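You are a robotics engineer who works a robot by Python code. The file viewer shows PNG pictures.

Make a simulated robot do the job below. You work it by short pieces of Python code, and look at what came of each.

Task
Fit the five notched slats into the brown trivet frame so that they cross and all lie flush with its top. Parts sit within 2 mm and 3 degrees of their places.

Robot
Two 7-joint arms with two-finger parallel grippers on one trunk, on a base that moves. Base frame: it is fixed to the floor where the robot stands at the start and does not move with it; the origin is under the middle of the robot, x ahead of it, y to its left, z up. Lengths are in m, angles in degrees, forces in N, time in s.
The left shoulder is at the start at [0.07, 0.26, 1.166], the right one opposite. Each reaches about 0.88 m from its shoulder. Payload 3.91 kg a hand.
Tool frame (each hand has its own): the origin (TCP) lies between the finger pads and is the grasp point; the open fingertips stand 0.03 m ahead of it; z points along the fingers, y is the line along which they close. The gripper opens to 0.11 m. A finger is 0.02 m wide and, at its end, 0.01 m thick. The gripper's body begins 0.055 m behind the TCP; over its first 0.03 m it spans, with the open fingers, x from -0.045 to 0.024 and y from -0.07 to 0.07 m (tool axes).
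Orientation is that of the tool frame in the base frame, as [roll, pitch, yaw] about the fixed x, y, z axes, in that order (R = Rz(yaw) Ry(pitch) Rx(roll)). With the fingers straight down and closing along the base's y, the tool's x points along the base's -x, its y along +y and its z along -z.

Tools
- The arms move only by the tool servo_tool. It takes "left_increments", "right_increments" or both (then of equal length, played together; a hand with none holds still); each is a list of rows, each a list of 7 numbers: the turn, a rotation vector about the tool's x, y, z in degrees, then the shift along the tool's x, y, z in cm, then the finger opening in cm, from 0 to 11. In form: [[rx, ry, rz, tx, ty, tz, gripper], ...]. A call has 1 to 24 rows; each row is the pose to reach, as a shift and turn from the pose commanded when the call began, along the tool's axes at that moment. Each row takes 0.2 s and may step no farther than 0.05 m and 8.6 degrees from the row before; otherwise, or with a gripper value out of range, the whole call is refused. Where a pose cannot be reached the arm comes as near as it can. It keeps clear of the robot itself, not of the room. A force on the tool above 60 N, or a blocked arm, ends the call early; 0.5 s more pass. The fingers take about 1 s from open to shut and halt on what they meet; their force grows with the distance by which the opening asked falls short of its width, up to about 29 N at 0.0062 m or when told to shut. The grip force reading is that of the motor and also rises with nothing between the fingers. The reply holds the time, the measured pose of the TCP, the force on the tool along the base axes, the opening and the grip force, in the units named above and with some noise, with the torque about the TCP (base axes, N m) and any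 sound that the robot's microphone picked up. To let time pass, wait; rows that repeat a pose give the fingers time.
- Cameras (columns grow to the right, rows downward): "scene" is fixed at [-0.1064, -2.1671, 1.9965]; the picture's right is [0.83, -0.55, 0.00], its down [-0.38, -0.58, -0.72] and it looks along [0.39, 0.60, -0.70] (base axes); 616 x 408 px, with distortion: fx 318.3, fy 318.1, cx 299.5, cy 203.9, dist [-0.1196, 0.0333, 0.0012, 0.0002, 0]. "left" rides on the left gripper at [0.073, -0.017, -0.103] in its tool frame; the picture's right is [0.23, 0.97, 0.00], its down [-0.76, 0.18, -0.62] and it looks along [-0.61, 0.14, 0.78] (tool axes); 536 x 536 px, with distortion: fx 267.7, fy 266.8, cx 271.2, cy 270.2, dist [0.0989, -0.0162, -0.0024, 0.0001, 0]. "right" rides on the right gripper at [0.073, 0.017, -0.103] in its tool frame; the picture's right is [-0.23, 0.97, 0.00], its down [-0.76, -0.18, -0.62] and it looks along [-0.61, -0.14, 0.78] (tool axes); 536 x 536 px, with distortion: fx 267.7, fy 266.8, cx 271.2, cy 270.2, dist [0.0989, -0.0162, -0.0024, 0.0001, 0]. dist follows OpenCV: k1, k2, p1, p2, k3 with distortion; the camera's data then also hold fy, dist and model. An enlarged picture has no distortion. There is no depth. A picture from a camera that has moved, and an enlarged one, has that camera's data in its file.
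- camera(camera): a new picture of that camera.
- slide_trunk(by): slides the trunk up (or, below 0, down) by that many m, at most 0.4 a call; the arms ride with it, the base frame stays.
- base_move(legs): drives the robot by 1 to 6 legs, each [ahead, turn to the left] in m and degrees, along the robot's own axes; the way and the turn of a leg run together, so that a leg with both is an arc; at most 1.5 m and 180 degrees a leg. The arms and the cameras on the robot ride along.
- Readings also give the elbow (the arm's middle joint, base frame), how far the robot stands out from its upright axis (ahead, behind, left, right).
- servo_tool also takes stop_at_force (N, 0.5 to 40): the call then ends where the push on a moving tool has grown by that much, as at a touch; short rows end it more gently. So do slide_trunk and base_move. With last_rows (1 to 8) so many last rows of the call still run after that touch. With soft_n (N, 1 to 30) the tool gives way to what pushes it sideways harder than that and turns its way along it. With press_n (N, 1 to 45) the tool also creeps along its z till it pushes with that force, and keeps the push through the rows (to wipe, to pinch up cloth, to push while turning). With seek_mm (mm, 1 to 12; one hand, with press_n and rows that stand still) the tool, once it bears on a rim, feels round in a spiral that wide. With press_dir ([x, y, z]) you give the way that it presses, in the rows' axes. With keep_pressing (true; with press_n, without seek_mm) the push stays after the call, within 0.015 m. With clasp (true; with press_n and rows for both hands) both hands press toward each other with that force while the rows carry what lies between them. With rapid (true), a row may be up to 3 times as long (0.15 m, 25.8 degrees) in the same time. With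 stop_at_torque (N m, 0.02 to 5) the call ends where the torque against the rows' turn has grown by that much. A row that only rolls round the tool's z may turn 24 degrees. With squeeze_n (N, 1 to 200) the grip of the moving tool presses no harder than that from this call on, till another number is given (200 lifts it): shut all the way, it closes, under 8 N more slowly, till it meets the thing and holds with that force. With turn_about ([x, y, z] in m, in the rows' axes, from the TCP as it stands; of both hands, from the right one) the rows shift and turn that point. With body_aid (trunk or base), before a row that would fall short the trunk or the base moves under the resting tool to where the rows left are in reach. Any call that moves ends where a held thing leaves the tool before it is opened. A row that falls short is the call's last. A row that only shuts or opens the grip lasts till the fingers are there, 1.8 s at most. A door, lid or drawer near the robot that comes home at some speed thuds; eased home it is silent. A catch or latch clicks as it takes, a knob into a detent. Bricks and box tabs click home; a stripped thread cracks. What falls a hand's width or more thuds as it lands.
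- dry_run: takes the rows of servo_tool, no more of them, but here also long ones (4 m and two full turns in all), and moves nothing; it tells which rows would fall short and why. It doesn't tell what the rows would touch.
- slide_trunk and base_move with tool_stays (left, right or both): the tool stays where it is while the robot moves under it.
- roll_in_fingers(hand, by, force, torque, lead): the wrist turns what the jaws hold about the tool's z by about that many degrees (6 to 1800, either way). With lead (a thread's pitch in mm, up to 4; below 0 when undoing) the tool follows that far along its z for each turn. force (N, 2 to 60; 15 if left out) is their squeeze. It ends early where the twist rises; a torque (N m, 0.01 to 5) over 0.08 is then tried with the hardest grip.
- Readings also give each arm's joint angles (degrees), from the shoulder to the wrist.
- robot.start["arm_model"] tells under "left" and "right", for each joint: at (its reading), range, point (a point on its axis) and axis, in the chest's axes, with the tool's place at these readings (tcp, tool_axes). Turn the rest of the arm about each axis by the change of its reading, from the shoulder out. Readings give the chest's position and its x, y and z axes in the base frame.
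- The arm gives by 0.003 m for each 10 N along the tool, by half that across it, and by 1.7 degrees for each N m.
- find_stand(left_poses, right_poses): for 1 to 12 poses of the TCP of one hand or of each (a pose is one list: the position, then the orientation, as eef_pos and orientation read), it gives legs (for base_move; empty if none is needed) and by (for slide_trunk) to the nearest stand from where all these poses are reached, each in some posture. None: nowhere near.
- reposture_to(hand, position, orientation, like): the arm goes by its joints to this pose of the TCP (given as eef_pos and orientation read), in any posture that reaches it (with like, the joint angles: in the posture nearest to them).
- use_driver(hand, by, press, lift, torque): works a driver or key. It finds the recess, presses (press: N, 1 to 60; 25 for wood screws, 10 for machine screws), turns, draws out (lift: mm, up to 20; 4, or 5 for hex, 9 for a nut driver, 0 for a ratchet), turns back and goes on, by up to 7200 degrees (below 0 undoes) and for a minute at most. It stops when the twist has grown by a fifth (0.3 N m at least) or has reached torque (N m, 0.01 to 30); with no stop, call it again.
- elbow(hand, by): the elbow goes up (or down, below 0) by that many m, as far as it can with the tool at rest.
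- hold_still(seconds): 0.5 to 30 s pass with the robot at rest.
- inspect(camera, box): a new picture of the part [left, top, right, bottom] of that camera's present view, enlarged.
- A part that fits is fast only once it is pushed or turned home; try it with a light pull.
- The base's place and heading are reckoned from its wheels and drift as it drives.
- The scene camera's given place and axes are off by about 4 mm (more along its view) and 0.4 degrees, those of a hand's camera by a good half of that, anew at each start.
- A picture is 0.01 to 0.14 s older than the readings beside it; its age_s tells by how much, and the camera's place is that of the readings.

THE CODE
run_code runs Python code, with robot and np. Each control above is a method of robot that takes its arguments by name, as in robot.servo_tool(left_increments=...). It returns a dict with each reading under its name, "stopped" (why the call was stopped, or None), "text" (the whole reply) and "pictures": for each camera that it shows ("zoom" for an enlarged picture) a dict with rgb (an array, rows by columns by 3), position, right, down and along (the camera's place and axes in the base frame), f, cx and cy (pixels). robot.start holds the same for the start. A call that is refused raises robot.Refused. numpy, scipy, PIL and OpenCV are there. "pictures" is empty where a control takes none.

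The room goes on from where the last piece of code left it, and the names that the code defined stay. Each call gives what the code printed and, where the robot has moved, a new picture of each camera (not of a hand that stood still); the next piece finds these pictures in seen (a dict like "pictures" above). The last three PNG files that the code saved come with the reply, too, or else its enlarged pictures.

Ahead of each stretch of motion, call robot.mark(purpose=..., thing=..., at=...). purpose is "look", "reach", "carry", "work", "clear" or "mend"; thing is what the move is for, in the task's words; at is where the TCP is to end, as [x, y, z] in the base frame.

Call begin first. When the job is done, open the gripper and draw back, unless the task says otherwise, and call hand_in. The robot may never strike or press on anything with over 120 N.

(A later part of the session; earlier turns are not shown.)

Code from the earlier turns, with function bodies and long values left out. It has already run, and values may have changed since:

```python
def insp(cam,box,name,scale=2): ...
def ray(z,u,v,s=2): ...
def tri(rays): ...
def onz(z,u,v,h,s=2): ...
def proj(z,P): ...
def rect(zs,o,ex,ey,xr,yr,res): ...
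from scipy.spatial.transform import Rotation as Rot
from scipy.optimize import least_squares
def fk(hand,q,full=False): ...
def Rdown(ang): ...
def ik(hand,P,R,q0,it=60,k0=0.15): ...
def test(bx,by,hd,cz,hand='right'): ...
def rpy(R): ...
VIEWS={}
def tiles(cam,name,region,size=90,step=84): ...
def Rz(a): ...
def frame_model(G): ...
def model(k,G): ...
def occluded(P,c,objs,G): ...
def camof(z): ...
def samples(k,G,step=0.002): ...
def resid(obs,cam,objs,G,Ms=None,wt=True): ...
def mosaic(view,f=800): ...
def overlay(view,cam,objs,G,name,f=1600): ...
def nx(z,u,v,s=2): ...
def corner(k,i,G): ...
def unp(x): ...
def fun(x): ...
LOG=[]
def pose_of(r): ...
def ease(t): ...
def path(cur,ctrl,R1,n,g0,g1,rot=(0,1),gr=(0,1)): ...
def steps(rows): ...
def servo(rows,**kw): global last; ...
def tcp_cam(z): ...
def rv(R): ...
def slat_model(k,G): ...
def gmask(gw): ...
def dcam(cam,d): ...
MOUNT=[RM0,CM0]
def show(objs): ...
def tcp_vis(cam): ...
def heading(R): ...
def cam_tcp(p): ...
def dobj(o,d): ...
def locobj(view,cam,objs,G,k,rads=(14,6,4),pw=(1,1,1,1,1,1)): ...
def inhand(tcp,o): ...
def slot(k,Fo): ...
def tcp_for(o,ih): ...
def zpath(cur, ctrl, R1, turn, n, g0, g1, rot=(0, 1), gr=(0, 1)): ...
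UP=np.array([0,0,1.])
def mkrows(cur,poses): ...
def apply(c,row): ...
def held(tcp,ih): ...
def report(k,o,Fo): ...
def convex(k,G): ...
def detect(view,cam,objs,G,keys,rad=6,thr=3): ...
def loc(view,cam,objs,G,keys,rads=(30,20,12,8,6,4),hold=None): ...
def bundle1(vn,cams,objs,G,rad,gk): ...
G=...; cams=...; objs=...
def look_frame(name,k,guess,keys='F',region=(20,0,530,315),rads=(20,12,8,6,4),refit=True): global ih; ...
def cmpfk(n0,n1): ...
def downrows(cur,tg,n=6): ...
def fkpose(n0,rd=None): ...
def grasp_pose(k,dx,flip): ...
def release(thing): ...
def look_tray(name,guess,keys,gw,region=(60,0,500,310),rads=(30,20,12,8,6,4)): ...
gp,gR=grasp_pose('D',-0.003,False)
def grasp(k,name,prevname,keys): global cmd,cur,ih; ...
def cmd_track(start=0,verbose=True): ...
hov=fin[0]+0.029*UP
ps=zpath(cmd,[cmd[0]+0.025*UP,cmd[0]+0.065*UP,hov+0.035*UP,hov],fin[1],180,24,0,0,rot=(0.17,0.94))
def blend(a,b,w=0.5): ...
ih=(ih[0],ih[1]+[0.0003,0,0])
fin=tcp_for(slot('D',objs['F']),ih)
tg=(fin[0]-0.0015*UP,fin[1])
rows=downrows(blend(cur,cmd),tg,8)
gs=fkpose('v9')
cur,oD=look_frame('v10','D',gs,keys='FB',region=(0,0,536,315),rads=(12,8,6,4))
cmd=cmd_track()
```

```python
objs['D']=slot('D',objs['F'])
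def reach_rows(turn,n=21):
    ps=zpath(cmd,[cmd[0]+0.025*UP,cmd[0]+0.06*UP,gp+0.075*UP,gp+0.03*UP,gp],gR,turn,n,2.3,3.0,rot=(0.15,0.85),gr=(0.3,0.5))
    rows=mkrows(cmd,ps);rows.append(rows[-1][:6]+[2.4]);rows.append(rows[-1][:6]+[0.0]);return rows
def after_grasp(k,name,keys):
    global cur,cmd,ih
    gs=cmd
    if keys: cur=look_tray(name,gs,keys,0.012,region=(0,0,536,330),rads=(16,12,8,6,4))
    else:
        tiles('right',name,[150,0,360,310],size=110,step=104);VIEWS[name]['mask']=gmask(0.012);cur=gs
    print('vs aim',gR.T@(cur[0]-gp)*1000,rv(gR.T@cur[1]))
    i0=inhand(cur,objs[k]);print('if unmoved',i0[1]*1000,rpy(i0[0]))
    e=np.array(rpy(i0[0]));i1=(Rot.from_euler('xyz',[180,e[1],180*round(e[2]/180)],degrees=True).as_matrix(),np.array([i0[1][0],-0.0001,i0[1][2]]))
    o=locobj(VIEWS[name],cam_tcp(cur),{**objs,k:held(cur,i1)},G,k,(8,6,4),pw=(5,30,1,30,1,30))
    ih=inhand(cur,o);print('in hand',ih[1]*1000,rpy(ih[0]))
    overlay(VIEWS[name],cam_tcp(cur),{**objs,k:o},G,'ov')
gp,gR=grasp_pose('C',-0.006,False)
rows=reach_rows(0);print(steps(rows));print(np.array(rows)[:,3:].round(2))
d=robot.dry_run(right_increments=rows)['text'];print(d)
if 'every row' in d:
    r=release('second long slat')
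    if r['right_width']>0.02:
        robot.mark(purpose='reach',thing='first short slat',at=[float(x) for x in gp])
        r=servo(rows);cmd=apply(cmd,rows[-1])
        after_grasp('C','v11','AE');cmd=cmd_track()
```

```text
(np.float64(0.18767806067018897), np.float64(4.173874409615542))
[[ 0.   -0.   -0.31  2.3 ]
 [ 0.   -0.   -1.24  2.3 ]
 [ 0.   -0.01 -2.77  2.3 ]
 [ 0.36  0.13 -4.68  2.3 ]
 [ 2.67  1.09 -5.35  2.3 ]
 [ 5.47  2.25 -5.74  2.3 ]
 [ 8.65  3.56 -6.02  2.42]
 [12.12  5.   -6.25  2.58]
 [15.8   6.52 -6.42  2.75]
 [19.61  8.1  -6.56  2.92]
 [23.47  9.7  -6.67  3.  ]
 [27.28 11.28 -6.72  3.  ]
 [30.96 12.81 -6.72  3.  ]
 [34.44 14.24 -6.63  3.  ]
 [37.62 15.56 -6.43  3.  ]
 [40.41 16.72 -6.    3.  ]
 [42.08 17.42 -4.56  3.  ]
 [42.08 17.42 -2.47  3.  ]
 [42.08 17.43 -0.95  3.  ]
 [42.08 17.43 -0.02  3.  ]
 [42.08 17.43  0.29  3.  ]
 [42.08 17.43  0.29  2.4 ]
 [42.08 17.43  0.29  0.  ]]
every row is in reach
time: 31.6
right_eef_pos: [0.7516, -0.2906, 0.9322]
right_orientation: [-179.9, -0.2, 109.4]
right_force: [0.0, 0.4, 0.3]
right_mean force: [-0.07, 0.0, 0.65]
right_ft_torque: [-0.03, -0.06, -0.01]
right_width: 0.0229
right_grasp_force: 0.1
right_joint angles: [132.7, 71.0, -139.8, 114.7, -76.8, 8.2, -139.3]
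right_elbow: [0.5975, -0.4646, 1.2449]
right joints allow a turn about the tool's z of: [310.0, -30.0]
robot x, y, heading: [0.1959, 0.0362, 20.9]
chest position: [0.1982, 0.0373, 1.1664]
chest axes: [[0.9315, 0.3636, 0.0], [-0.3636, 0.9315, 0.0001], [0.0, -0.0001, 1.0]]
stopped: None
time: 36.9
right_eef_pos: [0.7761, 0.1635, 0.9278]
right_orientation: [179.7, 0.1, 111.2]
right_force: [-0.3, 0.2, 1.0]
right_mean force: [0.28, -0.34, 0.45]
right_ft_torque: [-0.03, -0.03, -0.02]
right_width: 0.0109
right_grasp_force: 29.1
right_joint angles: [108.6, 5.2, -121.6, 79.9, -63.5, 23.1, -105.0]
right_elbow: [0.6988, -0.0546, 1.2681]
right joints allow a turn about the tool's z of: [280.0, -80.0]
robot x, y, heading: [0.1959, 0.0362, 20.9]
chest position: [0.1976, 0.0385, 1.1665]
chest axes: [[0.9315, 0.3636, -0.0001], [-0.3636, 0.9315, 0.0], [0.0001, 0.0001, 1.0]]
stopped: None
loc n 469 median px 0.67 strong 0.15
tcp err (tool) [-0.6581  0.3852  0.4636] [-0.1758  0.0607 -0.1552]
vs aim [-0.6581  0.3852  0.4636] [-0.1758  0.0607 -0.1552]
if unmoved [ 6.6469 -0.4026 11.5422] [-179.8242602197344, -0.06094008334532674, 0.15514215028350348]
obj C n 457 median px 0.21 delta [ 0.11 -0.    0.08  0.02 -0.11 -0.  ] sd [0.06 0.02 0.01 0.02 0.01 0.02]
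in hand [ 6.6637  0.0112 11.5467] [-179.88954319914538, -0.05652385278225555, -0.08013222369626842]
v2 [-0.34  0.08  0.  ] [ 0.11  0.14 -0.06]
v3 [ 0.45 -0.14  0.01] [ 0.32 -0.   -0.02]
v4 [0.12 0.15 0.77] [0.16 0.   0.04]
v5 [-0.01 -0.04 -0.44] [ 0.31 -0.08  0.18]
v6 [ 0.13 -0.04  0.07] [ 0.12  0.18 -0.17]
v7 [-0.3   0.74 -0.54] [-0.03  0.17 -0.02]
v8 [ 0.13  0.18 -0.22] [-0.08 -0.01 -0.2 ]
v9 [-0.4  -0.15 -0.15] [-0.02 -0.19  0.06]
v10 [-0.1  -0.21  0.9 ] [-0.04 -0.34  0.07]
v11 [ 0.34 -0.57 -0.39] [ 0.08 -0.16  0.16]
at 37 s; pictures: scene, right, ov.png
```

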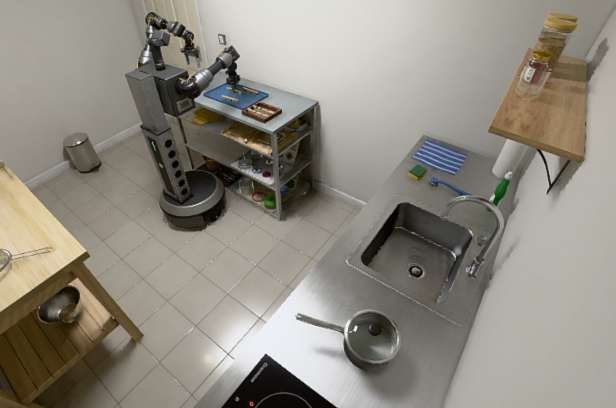

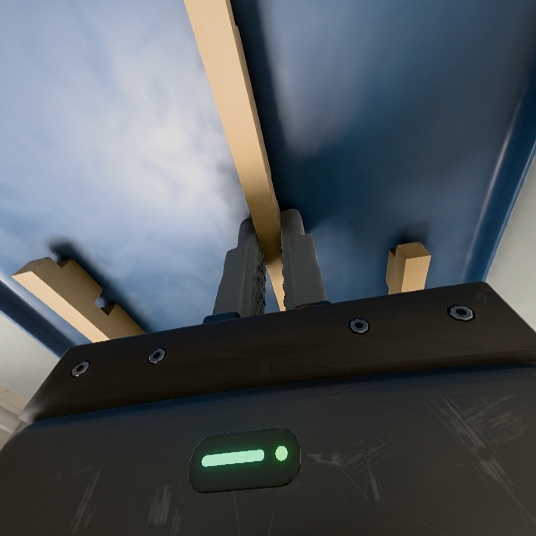

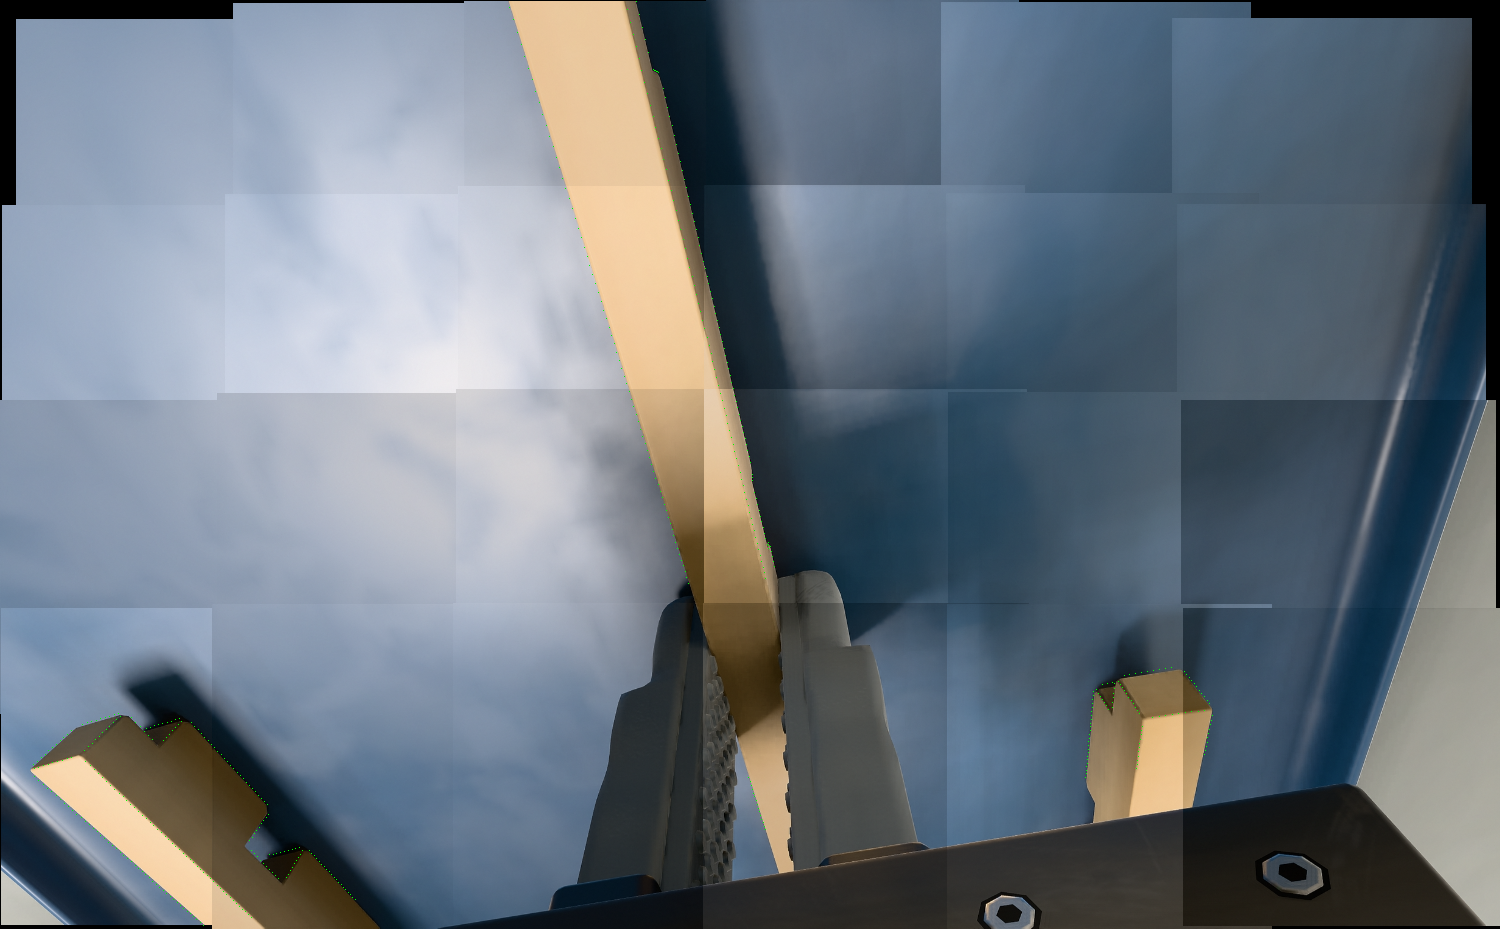

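```python
def carry(k,thing,turn,name,keys,n=22):
    global cmd,cur,fin
    fin=tcp_for(slot(k,objs['F']),ih);hov=fin[0]+0.028*UP
    ps=zpath(cmd,[cmd[0]+0.025*UP,cmd[0]+0.06*UP,hov+0.03*UP,hov],fin[1],turn,n,0,0,rot=(0.15,0.94))
    rows=mkrows(cmd,ps);print(steps(rows),hov,heading(fin[1]))
    d=robot.dry_run(right_increments=rows)['text'];print(d)
    if 'every row' not in d:return
    robot.mark(purpose='carry',thing=thing,at=[float(x) for x in fin[0]])
    r=servo(rows);cmd=apply(cmd,rows[-1])
    cur,o=look_frame(name,k,cmd,keys=keys,region=(0,0,536,315),rads=(16,12,8,6,4))
    report(k,held(cur,ih),objs['F'])
    ob={**{j:objs[j] for j in keys},k:o}
    for j in keys[1:]: report(j,locobj(VIEWS[name],cams[name],ob,G,j,(10,6,4)),objs['F'])
    cmd=cmd_track(verbose=False);print('vs cmd',cmd[1].T@(cur[0]-cmd[0])*1000,rv(cmd[1].T@cur[1]))
carry('C','first short slat',-90,'v12','FBD')
insp('scene',[238,92,286,124],'s12');
```

```text
(np.float64(8.24586672587645), np.float64(3.1328360674449076)) [ 0.7638 -0.2229  0.9588] 19.507617627668704
every row is in reach
time: 42.1
right_eef_pos: [0.7648, -0.2224, 0.9588]
right_orientation: [179.8, 0.2, 19.4]
right_force: [-0.4, -0.9, -0.7]
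right_ft_torque: [-0.03, 0.03, 0.02]
right_width: 0.0109
right_grasp_force: 29.5
right_joint angles: [126.8, 61.4, -130.1, 115.4, -76.8, 12.1, -38.8]
right_elbow: [0.6333, -0.4166, 1.2735]
right joints allow a turn about the tool's z of: [210.0, -130.0]
robot x, y, heading: [0.1959, 0.0362, 20.9]
chest position: [0.1979, 0.0383, 1.1663]
chest axes: [[0.9316, 0.3636, -0.0003], [-0.3636, 0.9316, 0.0002], [0.0004, -0.0001, 1.0]]
stopped: None
loc n 766 median px 1.59 strong 0.1
tcp err (tool) [0.3334 0.0699 1.0971] [ 0.0988 -0.0453  0.003 ]
obj C n 359 median px 0.26 delta [-0.05  0.02 -0.    0.17  0.    0.02] sd [0.09 0.15 0.03 0.07 0.03 0.14]
C offset from its place (along, across, up) mm [ 0.49 -0.05 26.92] rot [ 0.05  0.07 -0.  ]
   end -1 [ 0.47 -0.03 27.02]
   end 1 [ 0.47 -0.04 26.82]
C offset from its place (along, across, up) mm [ 0.33 -0.05 26.9 ] rot [ 0.1   0.05 -0.  ]
   end -1 [ 0.31 -0.02 26.97]
   end 1 [ 0.31 -0.03 26.83]
obj B n 756 median px 0.3 delta [-0.15 -0.1  -0.25  0.11 -0.05 -0.8 ] sd [0.09 0.02 0.01 0.01 0.01 0.02]
B offset from its place (along, across, up) mm [ 0.11 -0.05 -0.8 ] rot [-0.15 -0.1  -0.25]
   end -1 [ 0.14  0.35 -0.98]
   end 1 [ 0.13 -0.52 -0.62]
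obj D n 619 median px 1.22 delta [ 0.45  0.13  0.1   0.77  0.01 -1.06] sd [0.15 0.06 0.05 0.02 0.06 0.07]
D offset from its place (along, across, up) mm [ 0.77  0.01 -1.06] rot [0.45 0.13 0.1 ]
   end -1 [ 0.74 -0.05 -0.84]
   end 1 [ 0.74  0.29 -1.28]
vs cmd [0.2973 0.0588 0.9686] [ 0.0845 -0.0465  0.0061]
s12 12.20 times; it has an f, cx and cy of its own 3882.6 773.8 1394.6 (411, 616, 3)
at 42 s; pictures: scene, right, ov.png, s12.png
```

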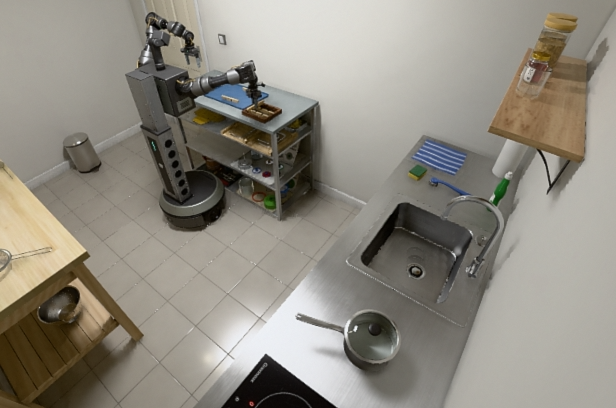

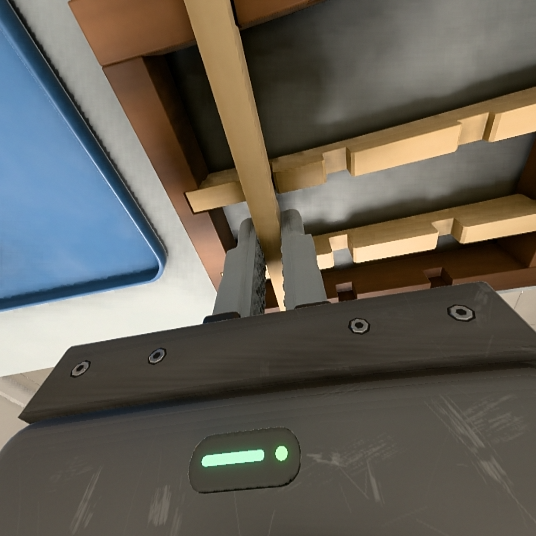

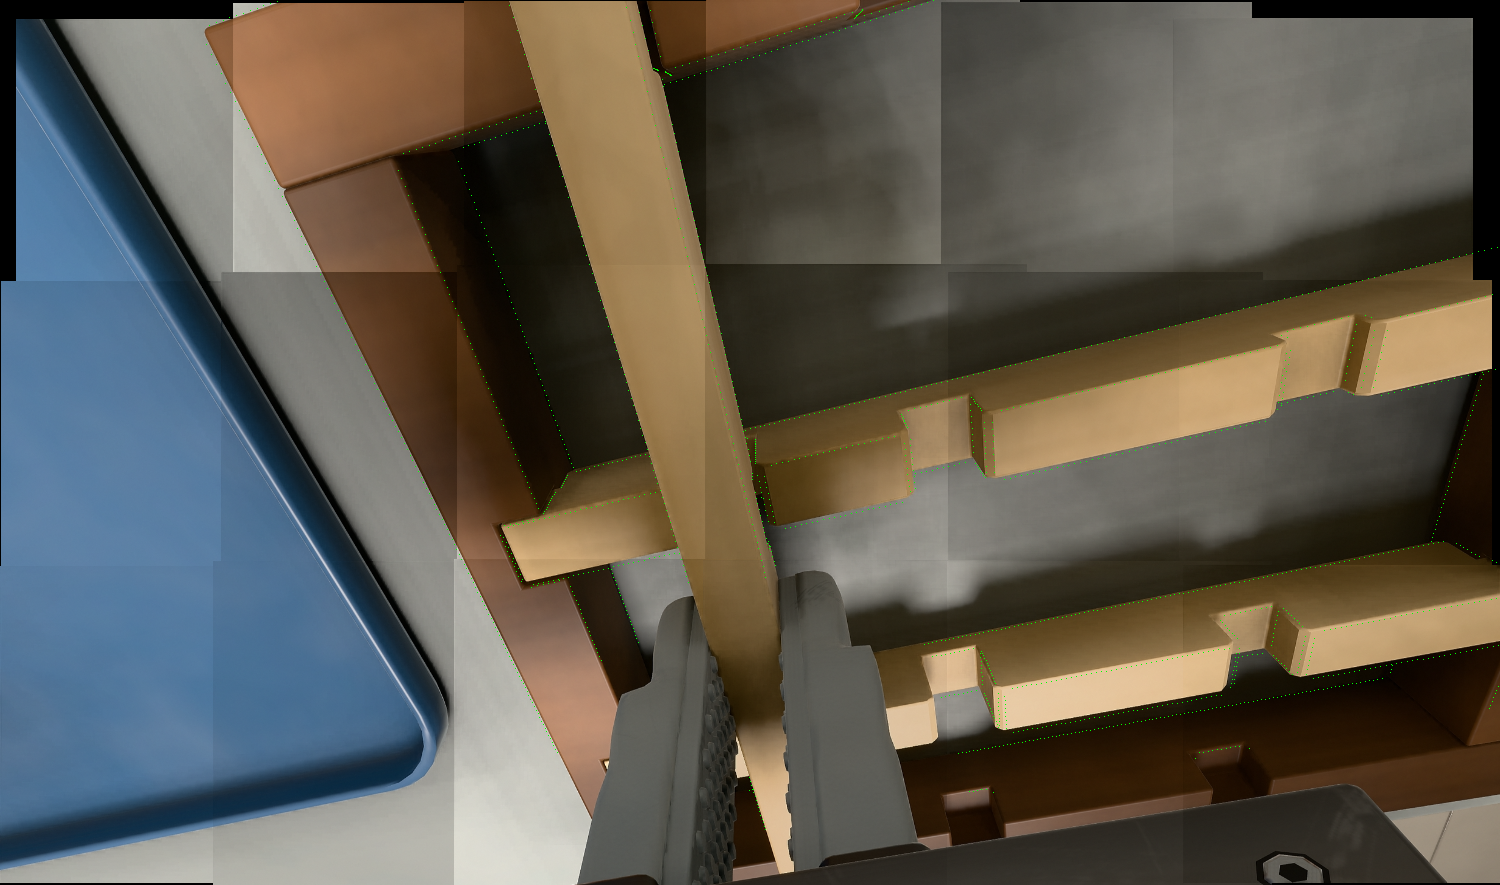

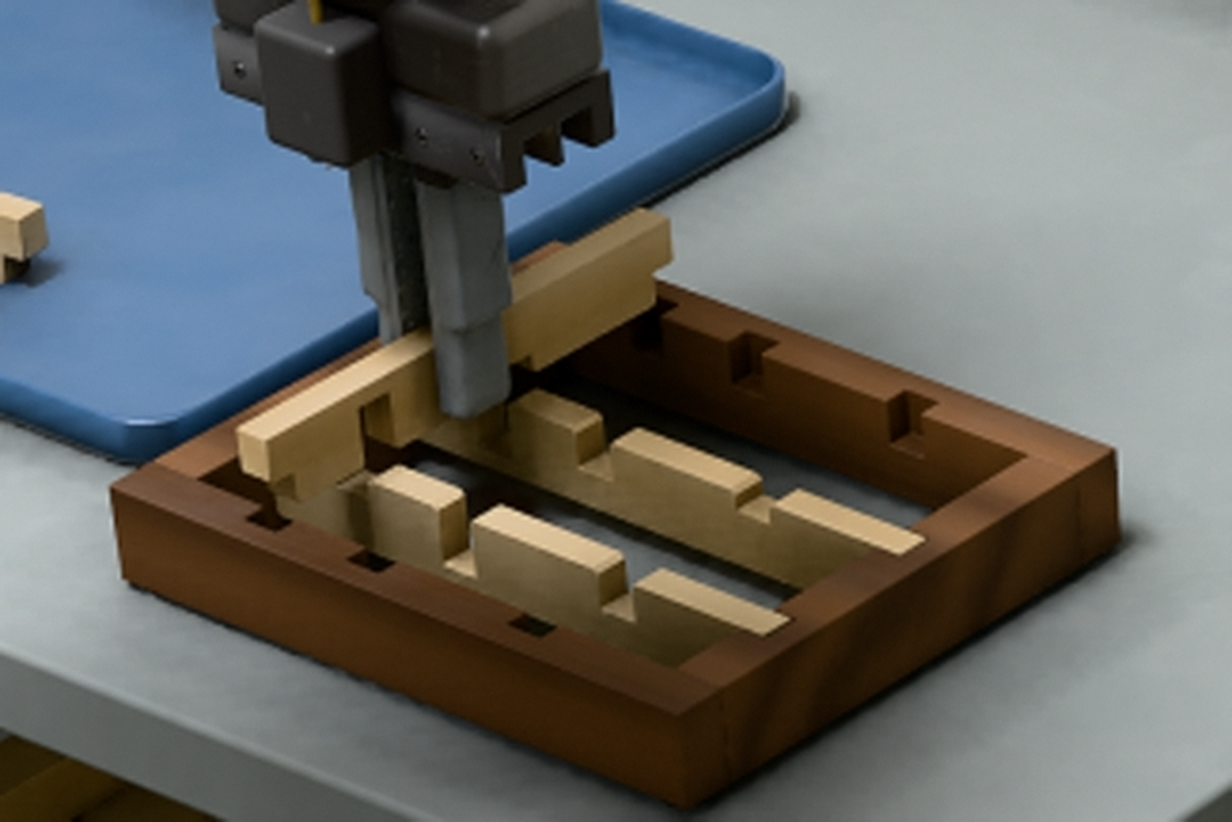

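```python
def reloc(name,k,keys,guess,rads=(10,8,6,4)):
    global cur
    ob={j:objs[j] for j in keys}
    cams[name]=loc(VIEWS[name],cam_tcp(guess),ob,G,keys,rads,hold=(k,ih));cur=tcp_vis(cams[name])
    print('vs guess',guess[1].T@(cur[0]-guess[0])*1000,rv(guess[1].T@cur[1]))
    report(k,held(cur,ih),objs['F']);overlay(VIEWS[name],cams[name],{**ob,k:held(cur,ih)},G,'ov')
G['ch']=1.4
reloc('v12','C','FBD',cmd)
ob={**objs,'C':held(cur,ih)}
for j in 'BD': report(j,locobj(VIEWS['v12'],cams['v12'],ob,G,j,(10,6,4)),objs['F'])
```

```text
loc n 2197 median px 0.86 strong 0.43
vs guess [0.0995 0.0944 0.1827] [-0.203  -0.1493 -0.3126]
C offset from its place (along, across, up) mm [ 0.11 -0.11 27.67] rot [-0.19  0.15  0.32]
   end -1 [ 0.07 -0.62 27.89]
   end 1 [ 0.07  0.31 27.45]
obj B n 751 median px 0.91 delta [ 0.23 -0.31 -0.13 -0.06  0.18 -0.47] sd [0.1  0.02 0.01 0.01 0.01 0.01]
B offset from its place (along, across, up) mm [-0.06  0.18 -0.47] rot [ 0.23 -0.31 -0.13]
   end -1 [ 0.01  0.46 -1.02]
   end 1 [0.01 0.   0.08]
obj D n 616 median px 0.89 delta [ 0.72  0.25  0.28  0.38 -0.38  0.48] sd [0.14 0.06 0.05 0.03 0.06 0.08]
D offset from its place (along, across, up) mm [ 0.38 -0.38  0.48] rot [0.72 0.25 0.28]
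   end -1 [ 0.32 -0.69  0.92]
   end 1 [0.31 0.29 0.04]
at 42 s; pictures: ov.png
```

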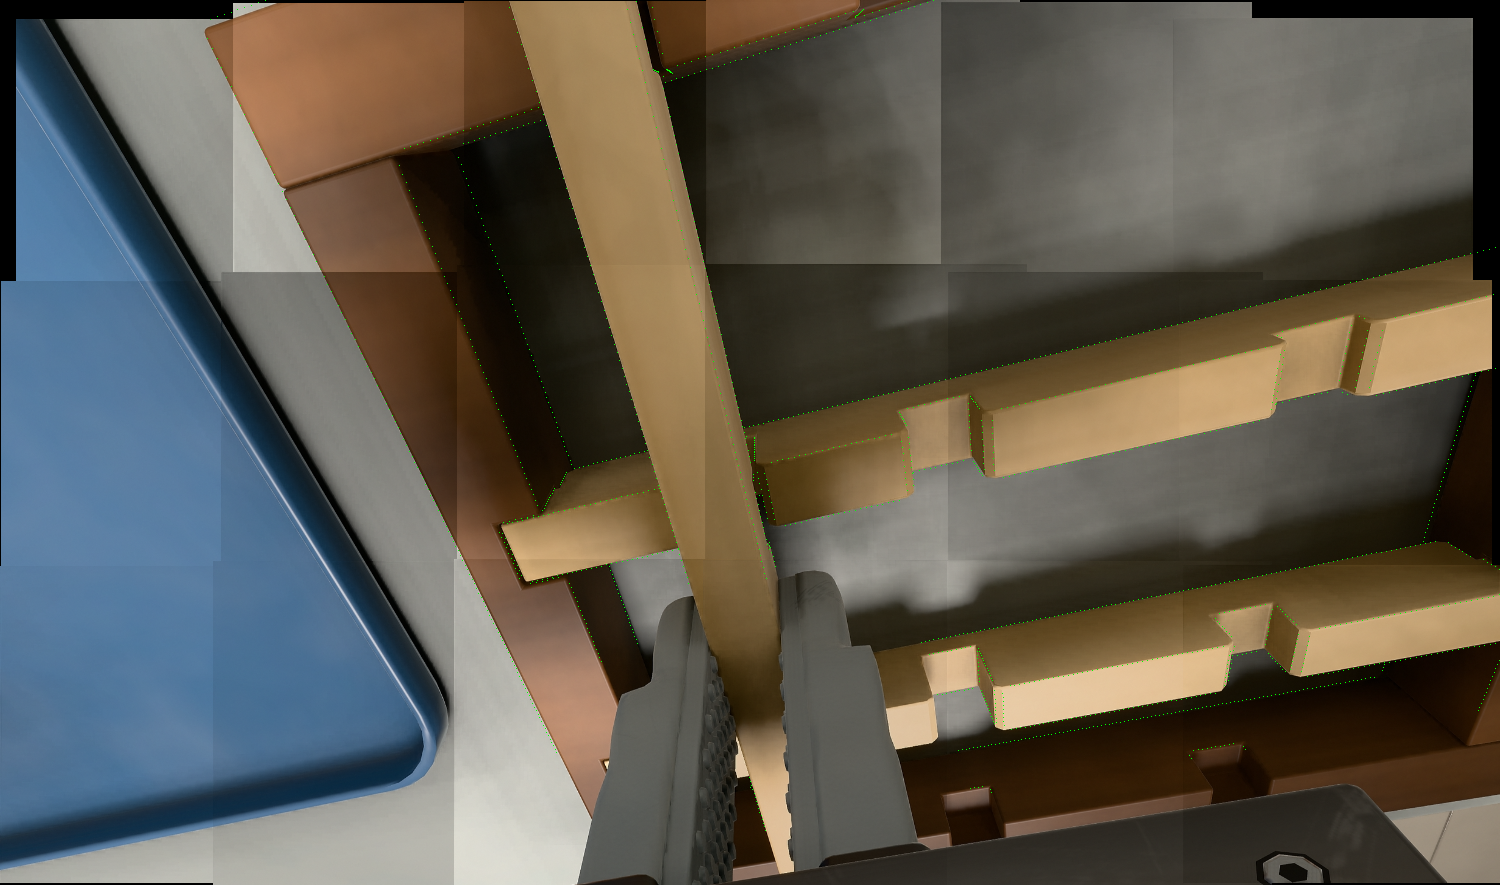

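```python
im,f2,l2=mosaic(VIEWS['v12'],1600);pa=l2+np.array([440,884])/f2;pb=l2+np.array([1350,785])/f2
def gmask(gw):
    def m(x):
        d=np.c_[x,np.ones(len(x))]@MOUNT[0].T;p=MOUNT[1];ok=np.ones(len(x),bool);g=gw/2;B=[]
        for s in(-1,1):
            for y,z in((.0115,.032),(.016,.005),(.024,-.04)):
                B.append(((-.011,min(s*(g-.0015),s*(g+y)),-.06),(.013,max(s*(g-.0015),s*(g+y)),z)))
        for lo,hi in B:
            t1=(np.array(lo)-p)/d;t2=(np.array(hi)-p)/d
            ok&=~(np.maximum(t1,t2).min(1)>np.maximum(np.minimum(t1,t2).max(1),0))
        return ok&(x[:,1]<pa[1]+(x[:,0]-pa[0])*(pb[1]-pa[1])/(pb[0]-pa[0])-0.012)
    return m
VIEWS['v12']['mask']=gmask(0.012)
ob={j:objs[j] for j in 'FBD'}
cams['v12']=loc(VIEWS['v12'],cam_tcp(cmd),ob,G,'F',(12,8,6,4),hold=('C',ih));cur=tcp_vis(cams['v12'])
report('C',held(cur,ih),objs['F']);report('C',held(cmd,ih),objs['F'])
overlay(VIEWS['v12'],cams['v12'],{**ob,'C':held(cur,ih)},G,'ov')
```

```text
loc n 881 median px 0.57 strong 0.14
C offset from its place (along, across, up) mm [ 0.52 -0.27 27.54] rot [ 0.01  0.06 -0.01]
   end -1 [ 0.51 -0.26 27.62]
   end 1 [ 0.51 -0.28 27.46]
C offset from its place (along, across, up) mm [ 0.04 -0.01 27.87] rot [ 0.01 -0.    0.  ]
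   end -1 [ 0.04 -0.01 27.87]
   end 1 [ 0.04 -0.   27.87]
at 42 s; pictures: ov.png
```

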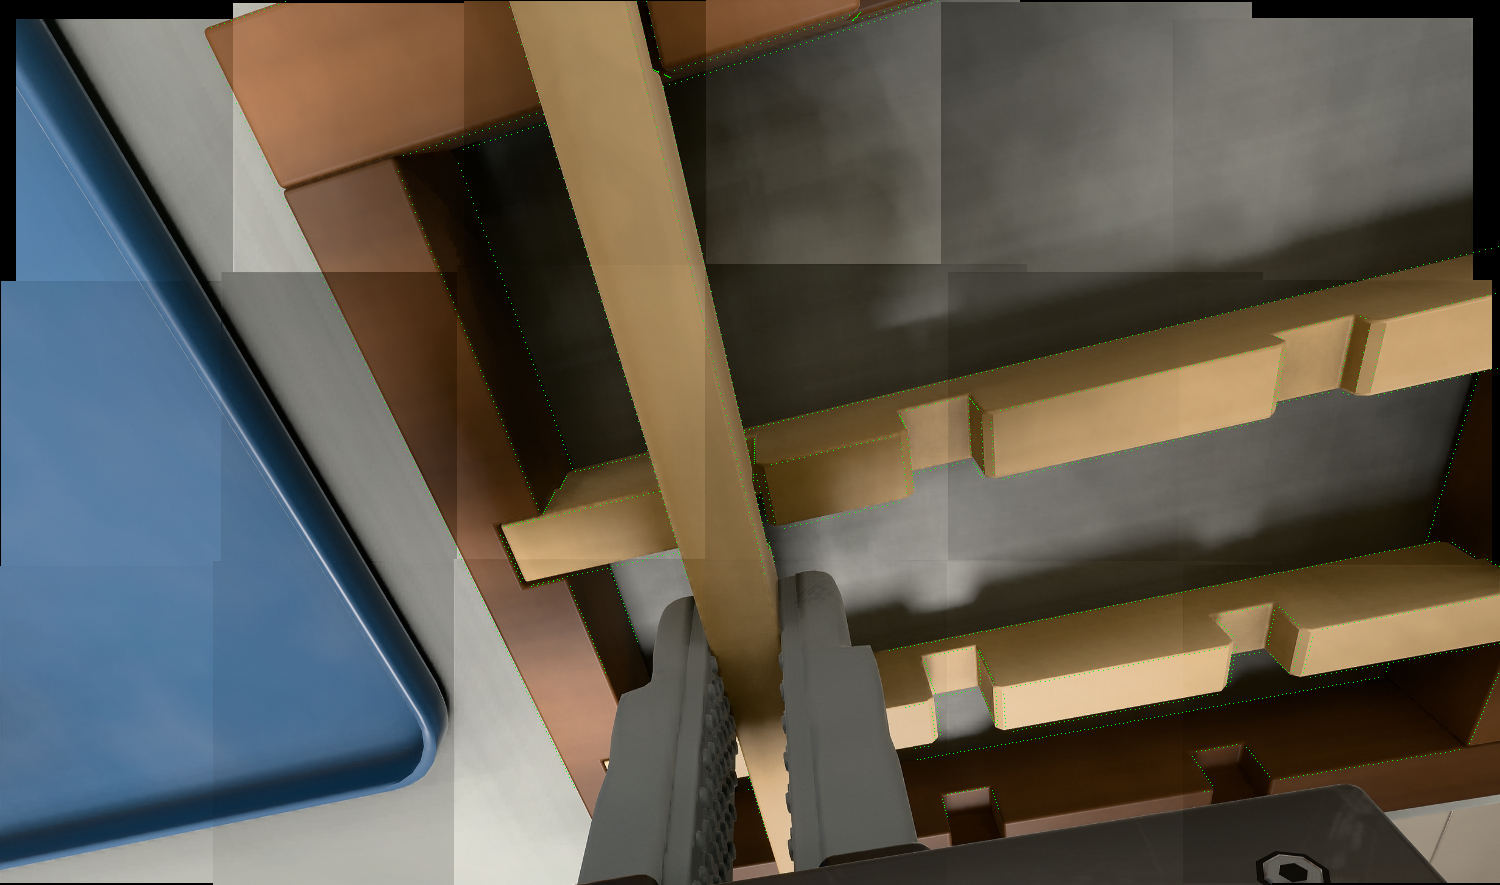

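```python
def seat(k,prevname,name,keys):
    global cur,cmd
    tg=(fin[0]-0.0015*UP,fin[1])
    rows=downrows(blend(cur,cmd,0.4),tg,8);print(np.array(rows[-1]))
    r=servo(rows,stop_at_force=7)
    gs=fkpose(prevname);report(k,held(gs,ih),objs['F'])
    cur,o=look_frame(name,k,gs,keys=keys,region=(0,0,536,315),rads=(16,12,8,6,4))
    report(k,held(cur,ih),objs['F'])
    cmd=cmd_track(verbose=False);print('vs cmd',cmd[1].T@(cur[0]-cmd[0])*1000,rv(cmd[1].T@cur[1]))
    insp('scene',[238,96,286,128],'s_'+name)
seat('C','v12','v13','FBD')
```

```text
[-0.0122  0.0328 -0.0023 -0.0346 -0.0218  2.9175  0.    ]
time: 44.3
right_eef_pos: [0.7637, -0.2216, 0.93]
right_orientation: [179.8, 0.1, 19.5]
right_force: [1.4, 0.2, 2.2]
right_ft_torque: [0.03, -0.11, -0.01]
right_width: 0.0109
right_grasp_force: 29.1
right_joint angles: [122.7, 61.8, -130.4, 115.3, -74.0, 8.8, -38.8]
right_elbow: [0.64, -0.4132, 1.2567]
right joints allow a turn about the tool's z of: [210.0, -130.0]
robot x, y, heading: [0.1959, 0.0362, 20.9]
chest position: [0.1976, 0.0385, 1.1663]
chest axes: [[0.9315, 0.3637, -0.0001], [-0.3637, 0.9315, -0.0001], [0.0001, 0.0001, 1.0]]
stopped: None
C offset from its place (along, across, up) mm [-0.51 -0.1  -0.48] rot [0.06 0.09 0.  ]
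   end -1 [-0.53 -0.09 -0.34]
   end 1 [-0.53 -0.08 -0.62]
loc n 595 median px 0.37 strong 0.07
tcp err (tool) [ 0.4289 -0.7641  0.3682] [-0.0357  0.1021 -0.0203]
obj C n 311 median px 0.26 delta [-0.1   0.01 -0.02  0.15  0.02 -0.07] sd [0.08 0.14 0.03 0.07 0.03 0.13]
C offset from its place (along, across, up) mm [ 0.09  0.68 -0.92] rot [-0.08  0.01  0.01]
   end -1 [ 0.09  0.65 -0.91]
   end 1 [ 0.09  0.67 -0.93]
C offset from its place (along, across, up) mm [-0.06  0.66 -0.84] rot [ 0.02 -0.01  0.02]
   end -1 [-0.06  0.63 -0.85]
   end 1 [-0.06  0.7  -0.83]
vs cmd [ 0.1828 -0.4727 -0.3475] [ 0.0319 -0.0181 -0.0168]
s_v13 12.23 times; it has an f, cx and cy of its own 3893.4 774.5 1347.1 (411, 616, 3)
at 44 s; pictures: scene, right, ov.png, s_v13.png
```

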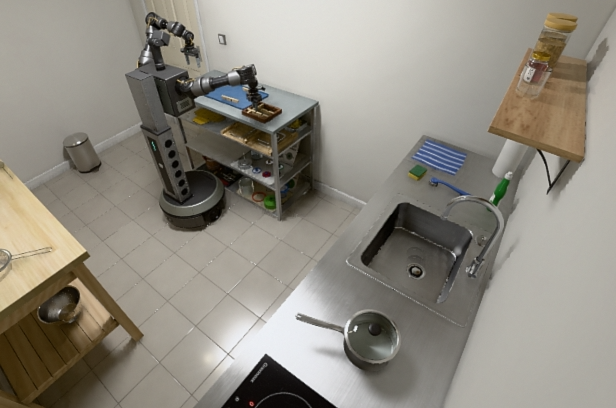

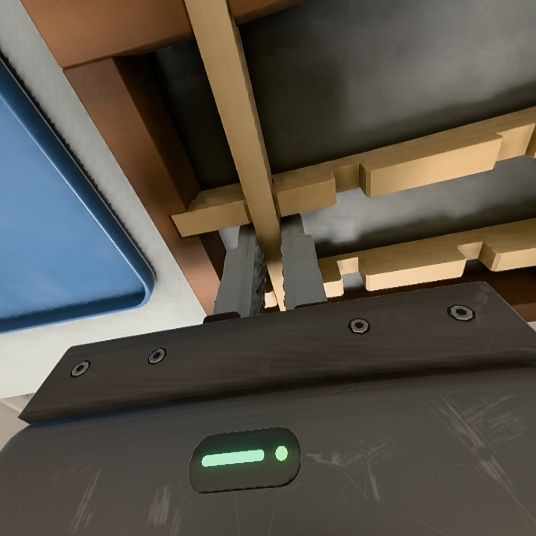

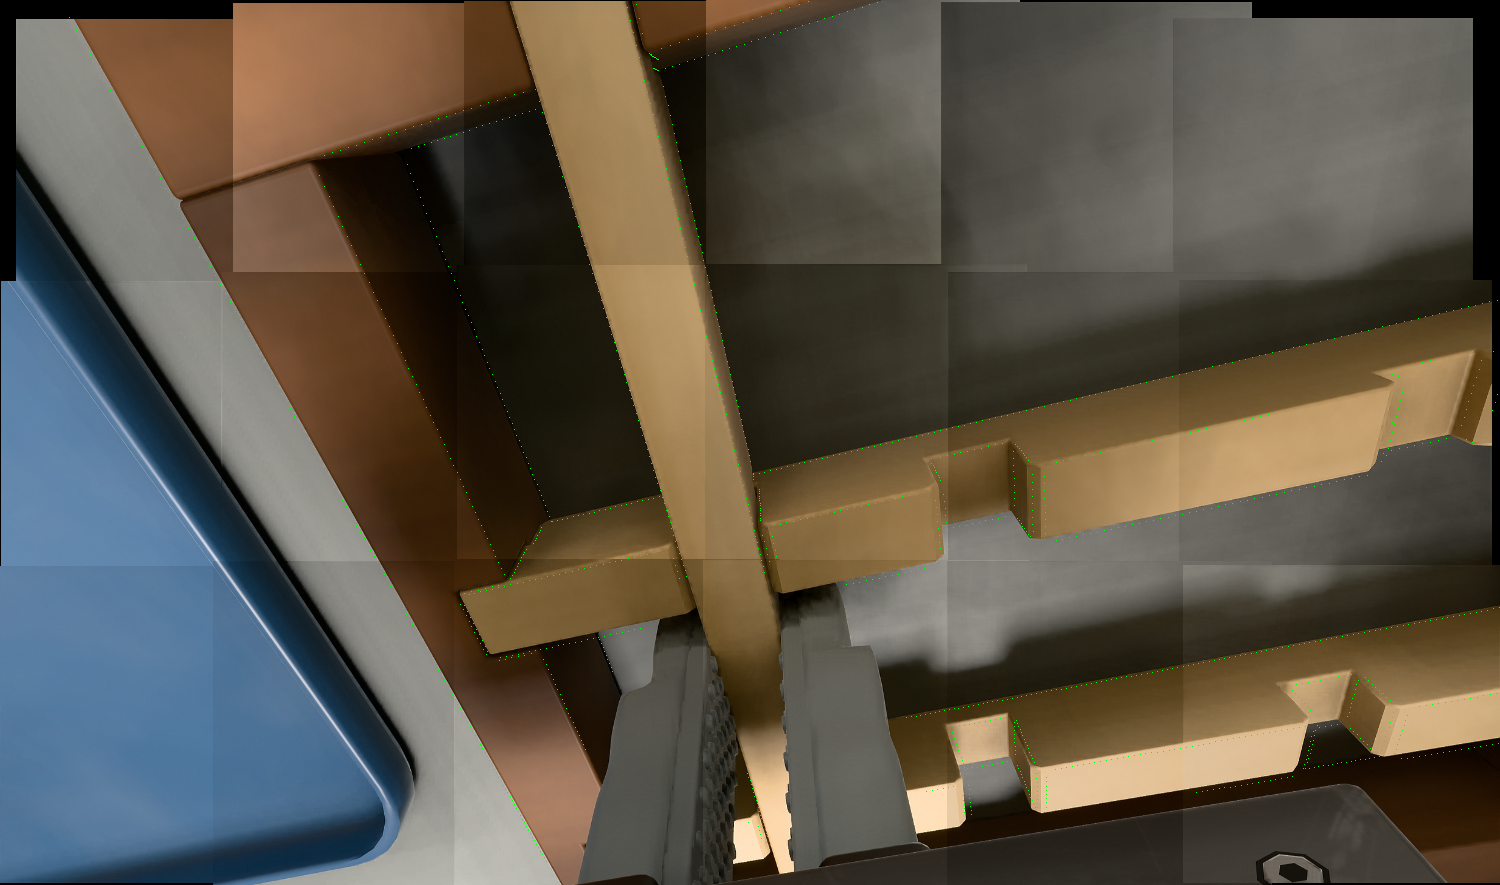

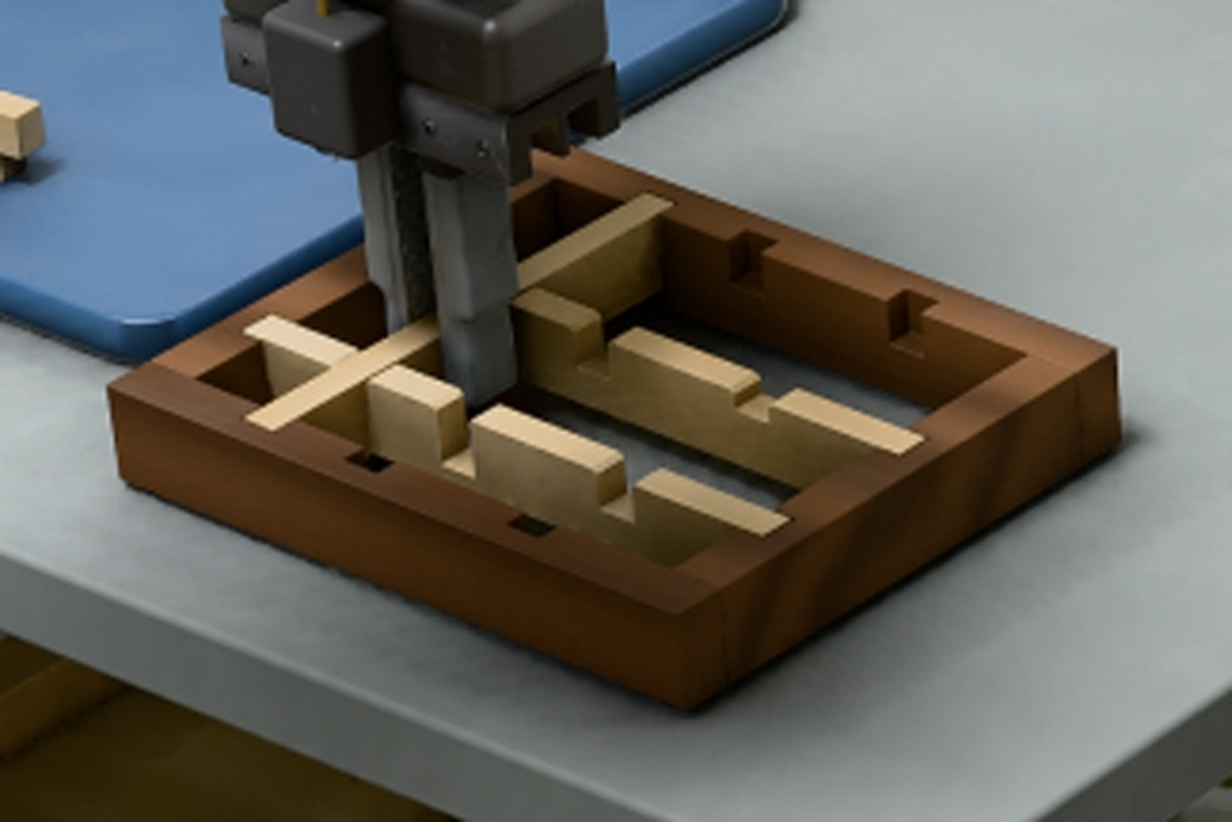

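```python
objs['C']=slot('C',objs['F']);ihC=ih
def trap(t,a=0.25):
    t=float(np.clip(t,0,1));v=1/(1-a)
    return v*t*t/(2*a) if t<a else (1-v*(1-t)**2/(2*a) if t>1-a else v*(t-a/2))
def zpath(cur,ctrl,R1,turn,n,g0,g1,rot=(0,1),gr=(0,1)):
    ps=path(cur,ctrl,cur[1],n,g0,g1,gr=gr)
    a=(heading(R1)-heading(cur[1])-turn+180)%360-180+turn
    rest=Rot.from_matrix((Rz(a)@cur[1]).T@R1).as_rotvec();out=[]
    for i,(P,_,g) in enumerate(ps):
        e=trap(((i+1)/n-rot[0])/(rot[1]-rot[0]));out.append((P,Rz(a*e)@cur[1]@Rot.from_rotvec(rest*e).as_matrix(),g))
    return out
gp,gR=grasp_pose('E',-0.006,False)
rows=reach_rows(-90);print(steps(rows));print(np.array(rows)[[2,3,4,15,16,17,18,19,20],2:].round(2))
d=robot.dry_run(right_increments=rows)['text'];print(d)
if 'every row' in d and steps(rows)[0]<8.6:
    r=release('first short slat')
    if r['right_width']>0.02:
        robot.mark(purpose='reach',thing='second short slat',at=[float(x) for x in gp])
        r=servo(rows);cmd=apply(cmd,rows[-1])
        after_grasp('E','v14','')
        for n in('v8','v11'):
            gs=fkpose(n);print('fk vs aim',gR.T@(gs[0]-gp)*1000,rv(gR.T@gs[1]))
```

```text
(np.float64(8.201955679122811), np.float64(3.2894766010106666))
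[[  0.     0.     0.    -2.18   2.3 ]
 [  0.81   0.01   0.01  -3.82   2.3 ]
 [  3.82   0.81  -0.97  -5.13   2.3 ]
 [ 86.61  21.03 -25.76  -5.56   3.  ]
 [ 89.62  21.2  -25.99  -3.6    3.  ]
 [ 90.43  21.2  -25.99  -1.96   3.  ]
 [ 90.43  21.2  -25.99  -0.76   3.  ]
 [ 90.43  21.2  -25.99  -0.02   3.  ]
 [ 90.43  21.2  -26.     0.22   3.  ]]
every row is in reach
time: 44.8
right_eef_pos: [0.764, -0.2232, 0.9311]
right_orientation: [179.8, 0.1, 19.4]
right_force: [0.5, -0.5, 0.5]
right_mean force: [0.66, 0.35, 1.03]
right_ft_torque: [-0.01, 0.0, 0.03]
right_width: 0.023
right_grasp_force: 0.0
right_joint angles: [122.6, 61.8, -130.4, 115.2, -73.9, 8.6, -38.8]
right_elbow: [0.6423, -0.4179, 1.2546]
right joints allow a turn about the tool's z of: [210.0, -130.0]
robot x, y, heading: [0.1959, 0.0362, 20.9]
chest position: [0.1978, 0.0382, 1.1662]
chest axes: [[0.9316, 0.3636, -0.0003], [-0.3636, 0.9316, 0.0003], [0.0003, -0.0002, 1.0]]
stopped: None
time: 50.2
right_eef_pos: [0.8794, 0.0946, 0.9275]
right_orientation: [-179.7, 0.0, -70.8]
right_force: [0.3, 0.1, -0.4]
right_mean force: [0.19, -0.03, 0.13]
right_ft_torque: [0.03, -0.01, 0.0]
right_width: 0.0109
right_grasp_force: 29.1
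right_joint angles: [104.6, 10.2, -123.1, 60.5, -69.7, 27.0, 53.4]
right_elbow: [0.7174, -0.0836, 1.2449]
right joints allow a turn about the tool's z of: [120.0, -240.0]
robot x, y, heading: [0.1959, 0.0362, 20.9]
chest position: [0.1976, 0.0385, 1.166]
chest axes: [[0.9315, 0.3636, -0.0002], [-0.3636, 0.9315, 0.0], [0.0001, 0.0001, 1.0]]
stopped: None
vs aim [0. 0. 0.] [ 0. -0.  0.]
if unmoved [ 6. -0. 12.] [180.0, 1.3994440598439473e-13, -4.325554366790383e-13]
obj E n 303 median px 0.14 delta [ 0.16 -0.   -0.07  0.   -0.1  -0.  ] sd [0.08 0.02 0.01 0.02 0.01 0.02]
in hand [ 6.0025  0.0046 12.0021] [-179.84148775515544, 2.0215552045730152e-05, 0.07024670648018845]
fk vs aim [-0.5508 -0.7068 -1.7006] [ 0.2711  0.0406 -0.0027]
fk vs aim [ 0.2894 -0.74   -0.7606] [ 0.2816 -0.0701  0.0564]
at 50 s; pictures: scene, right, ov.png
```

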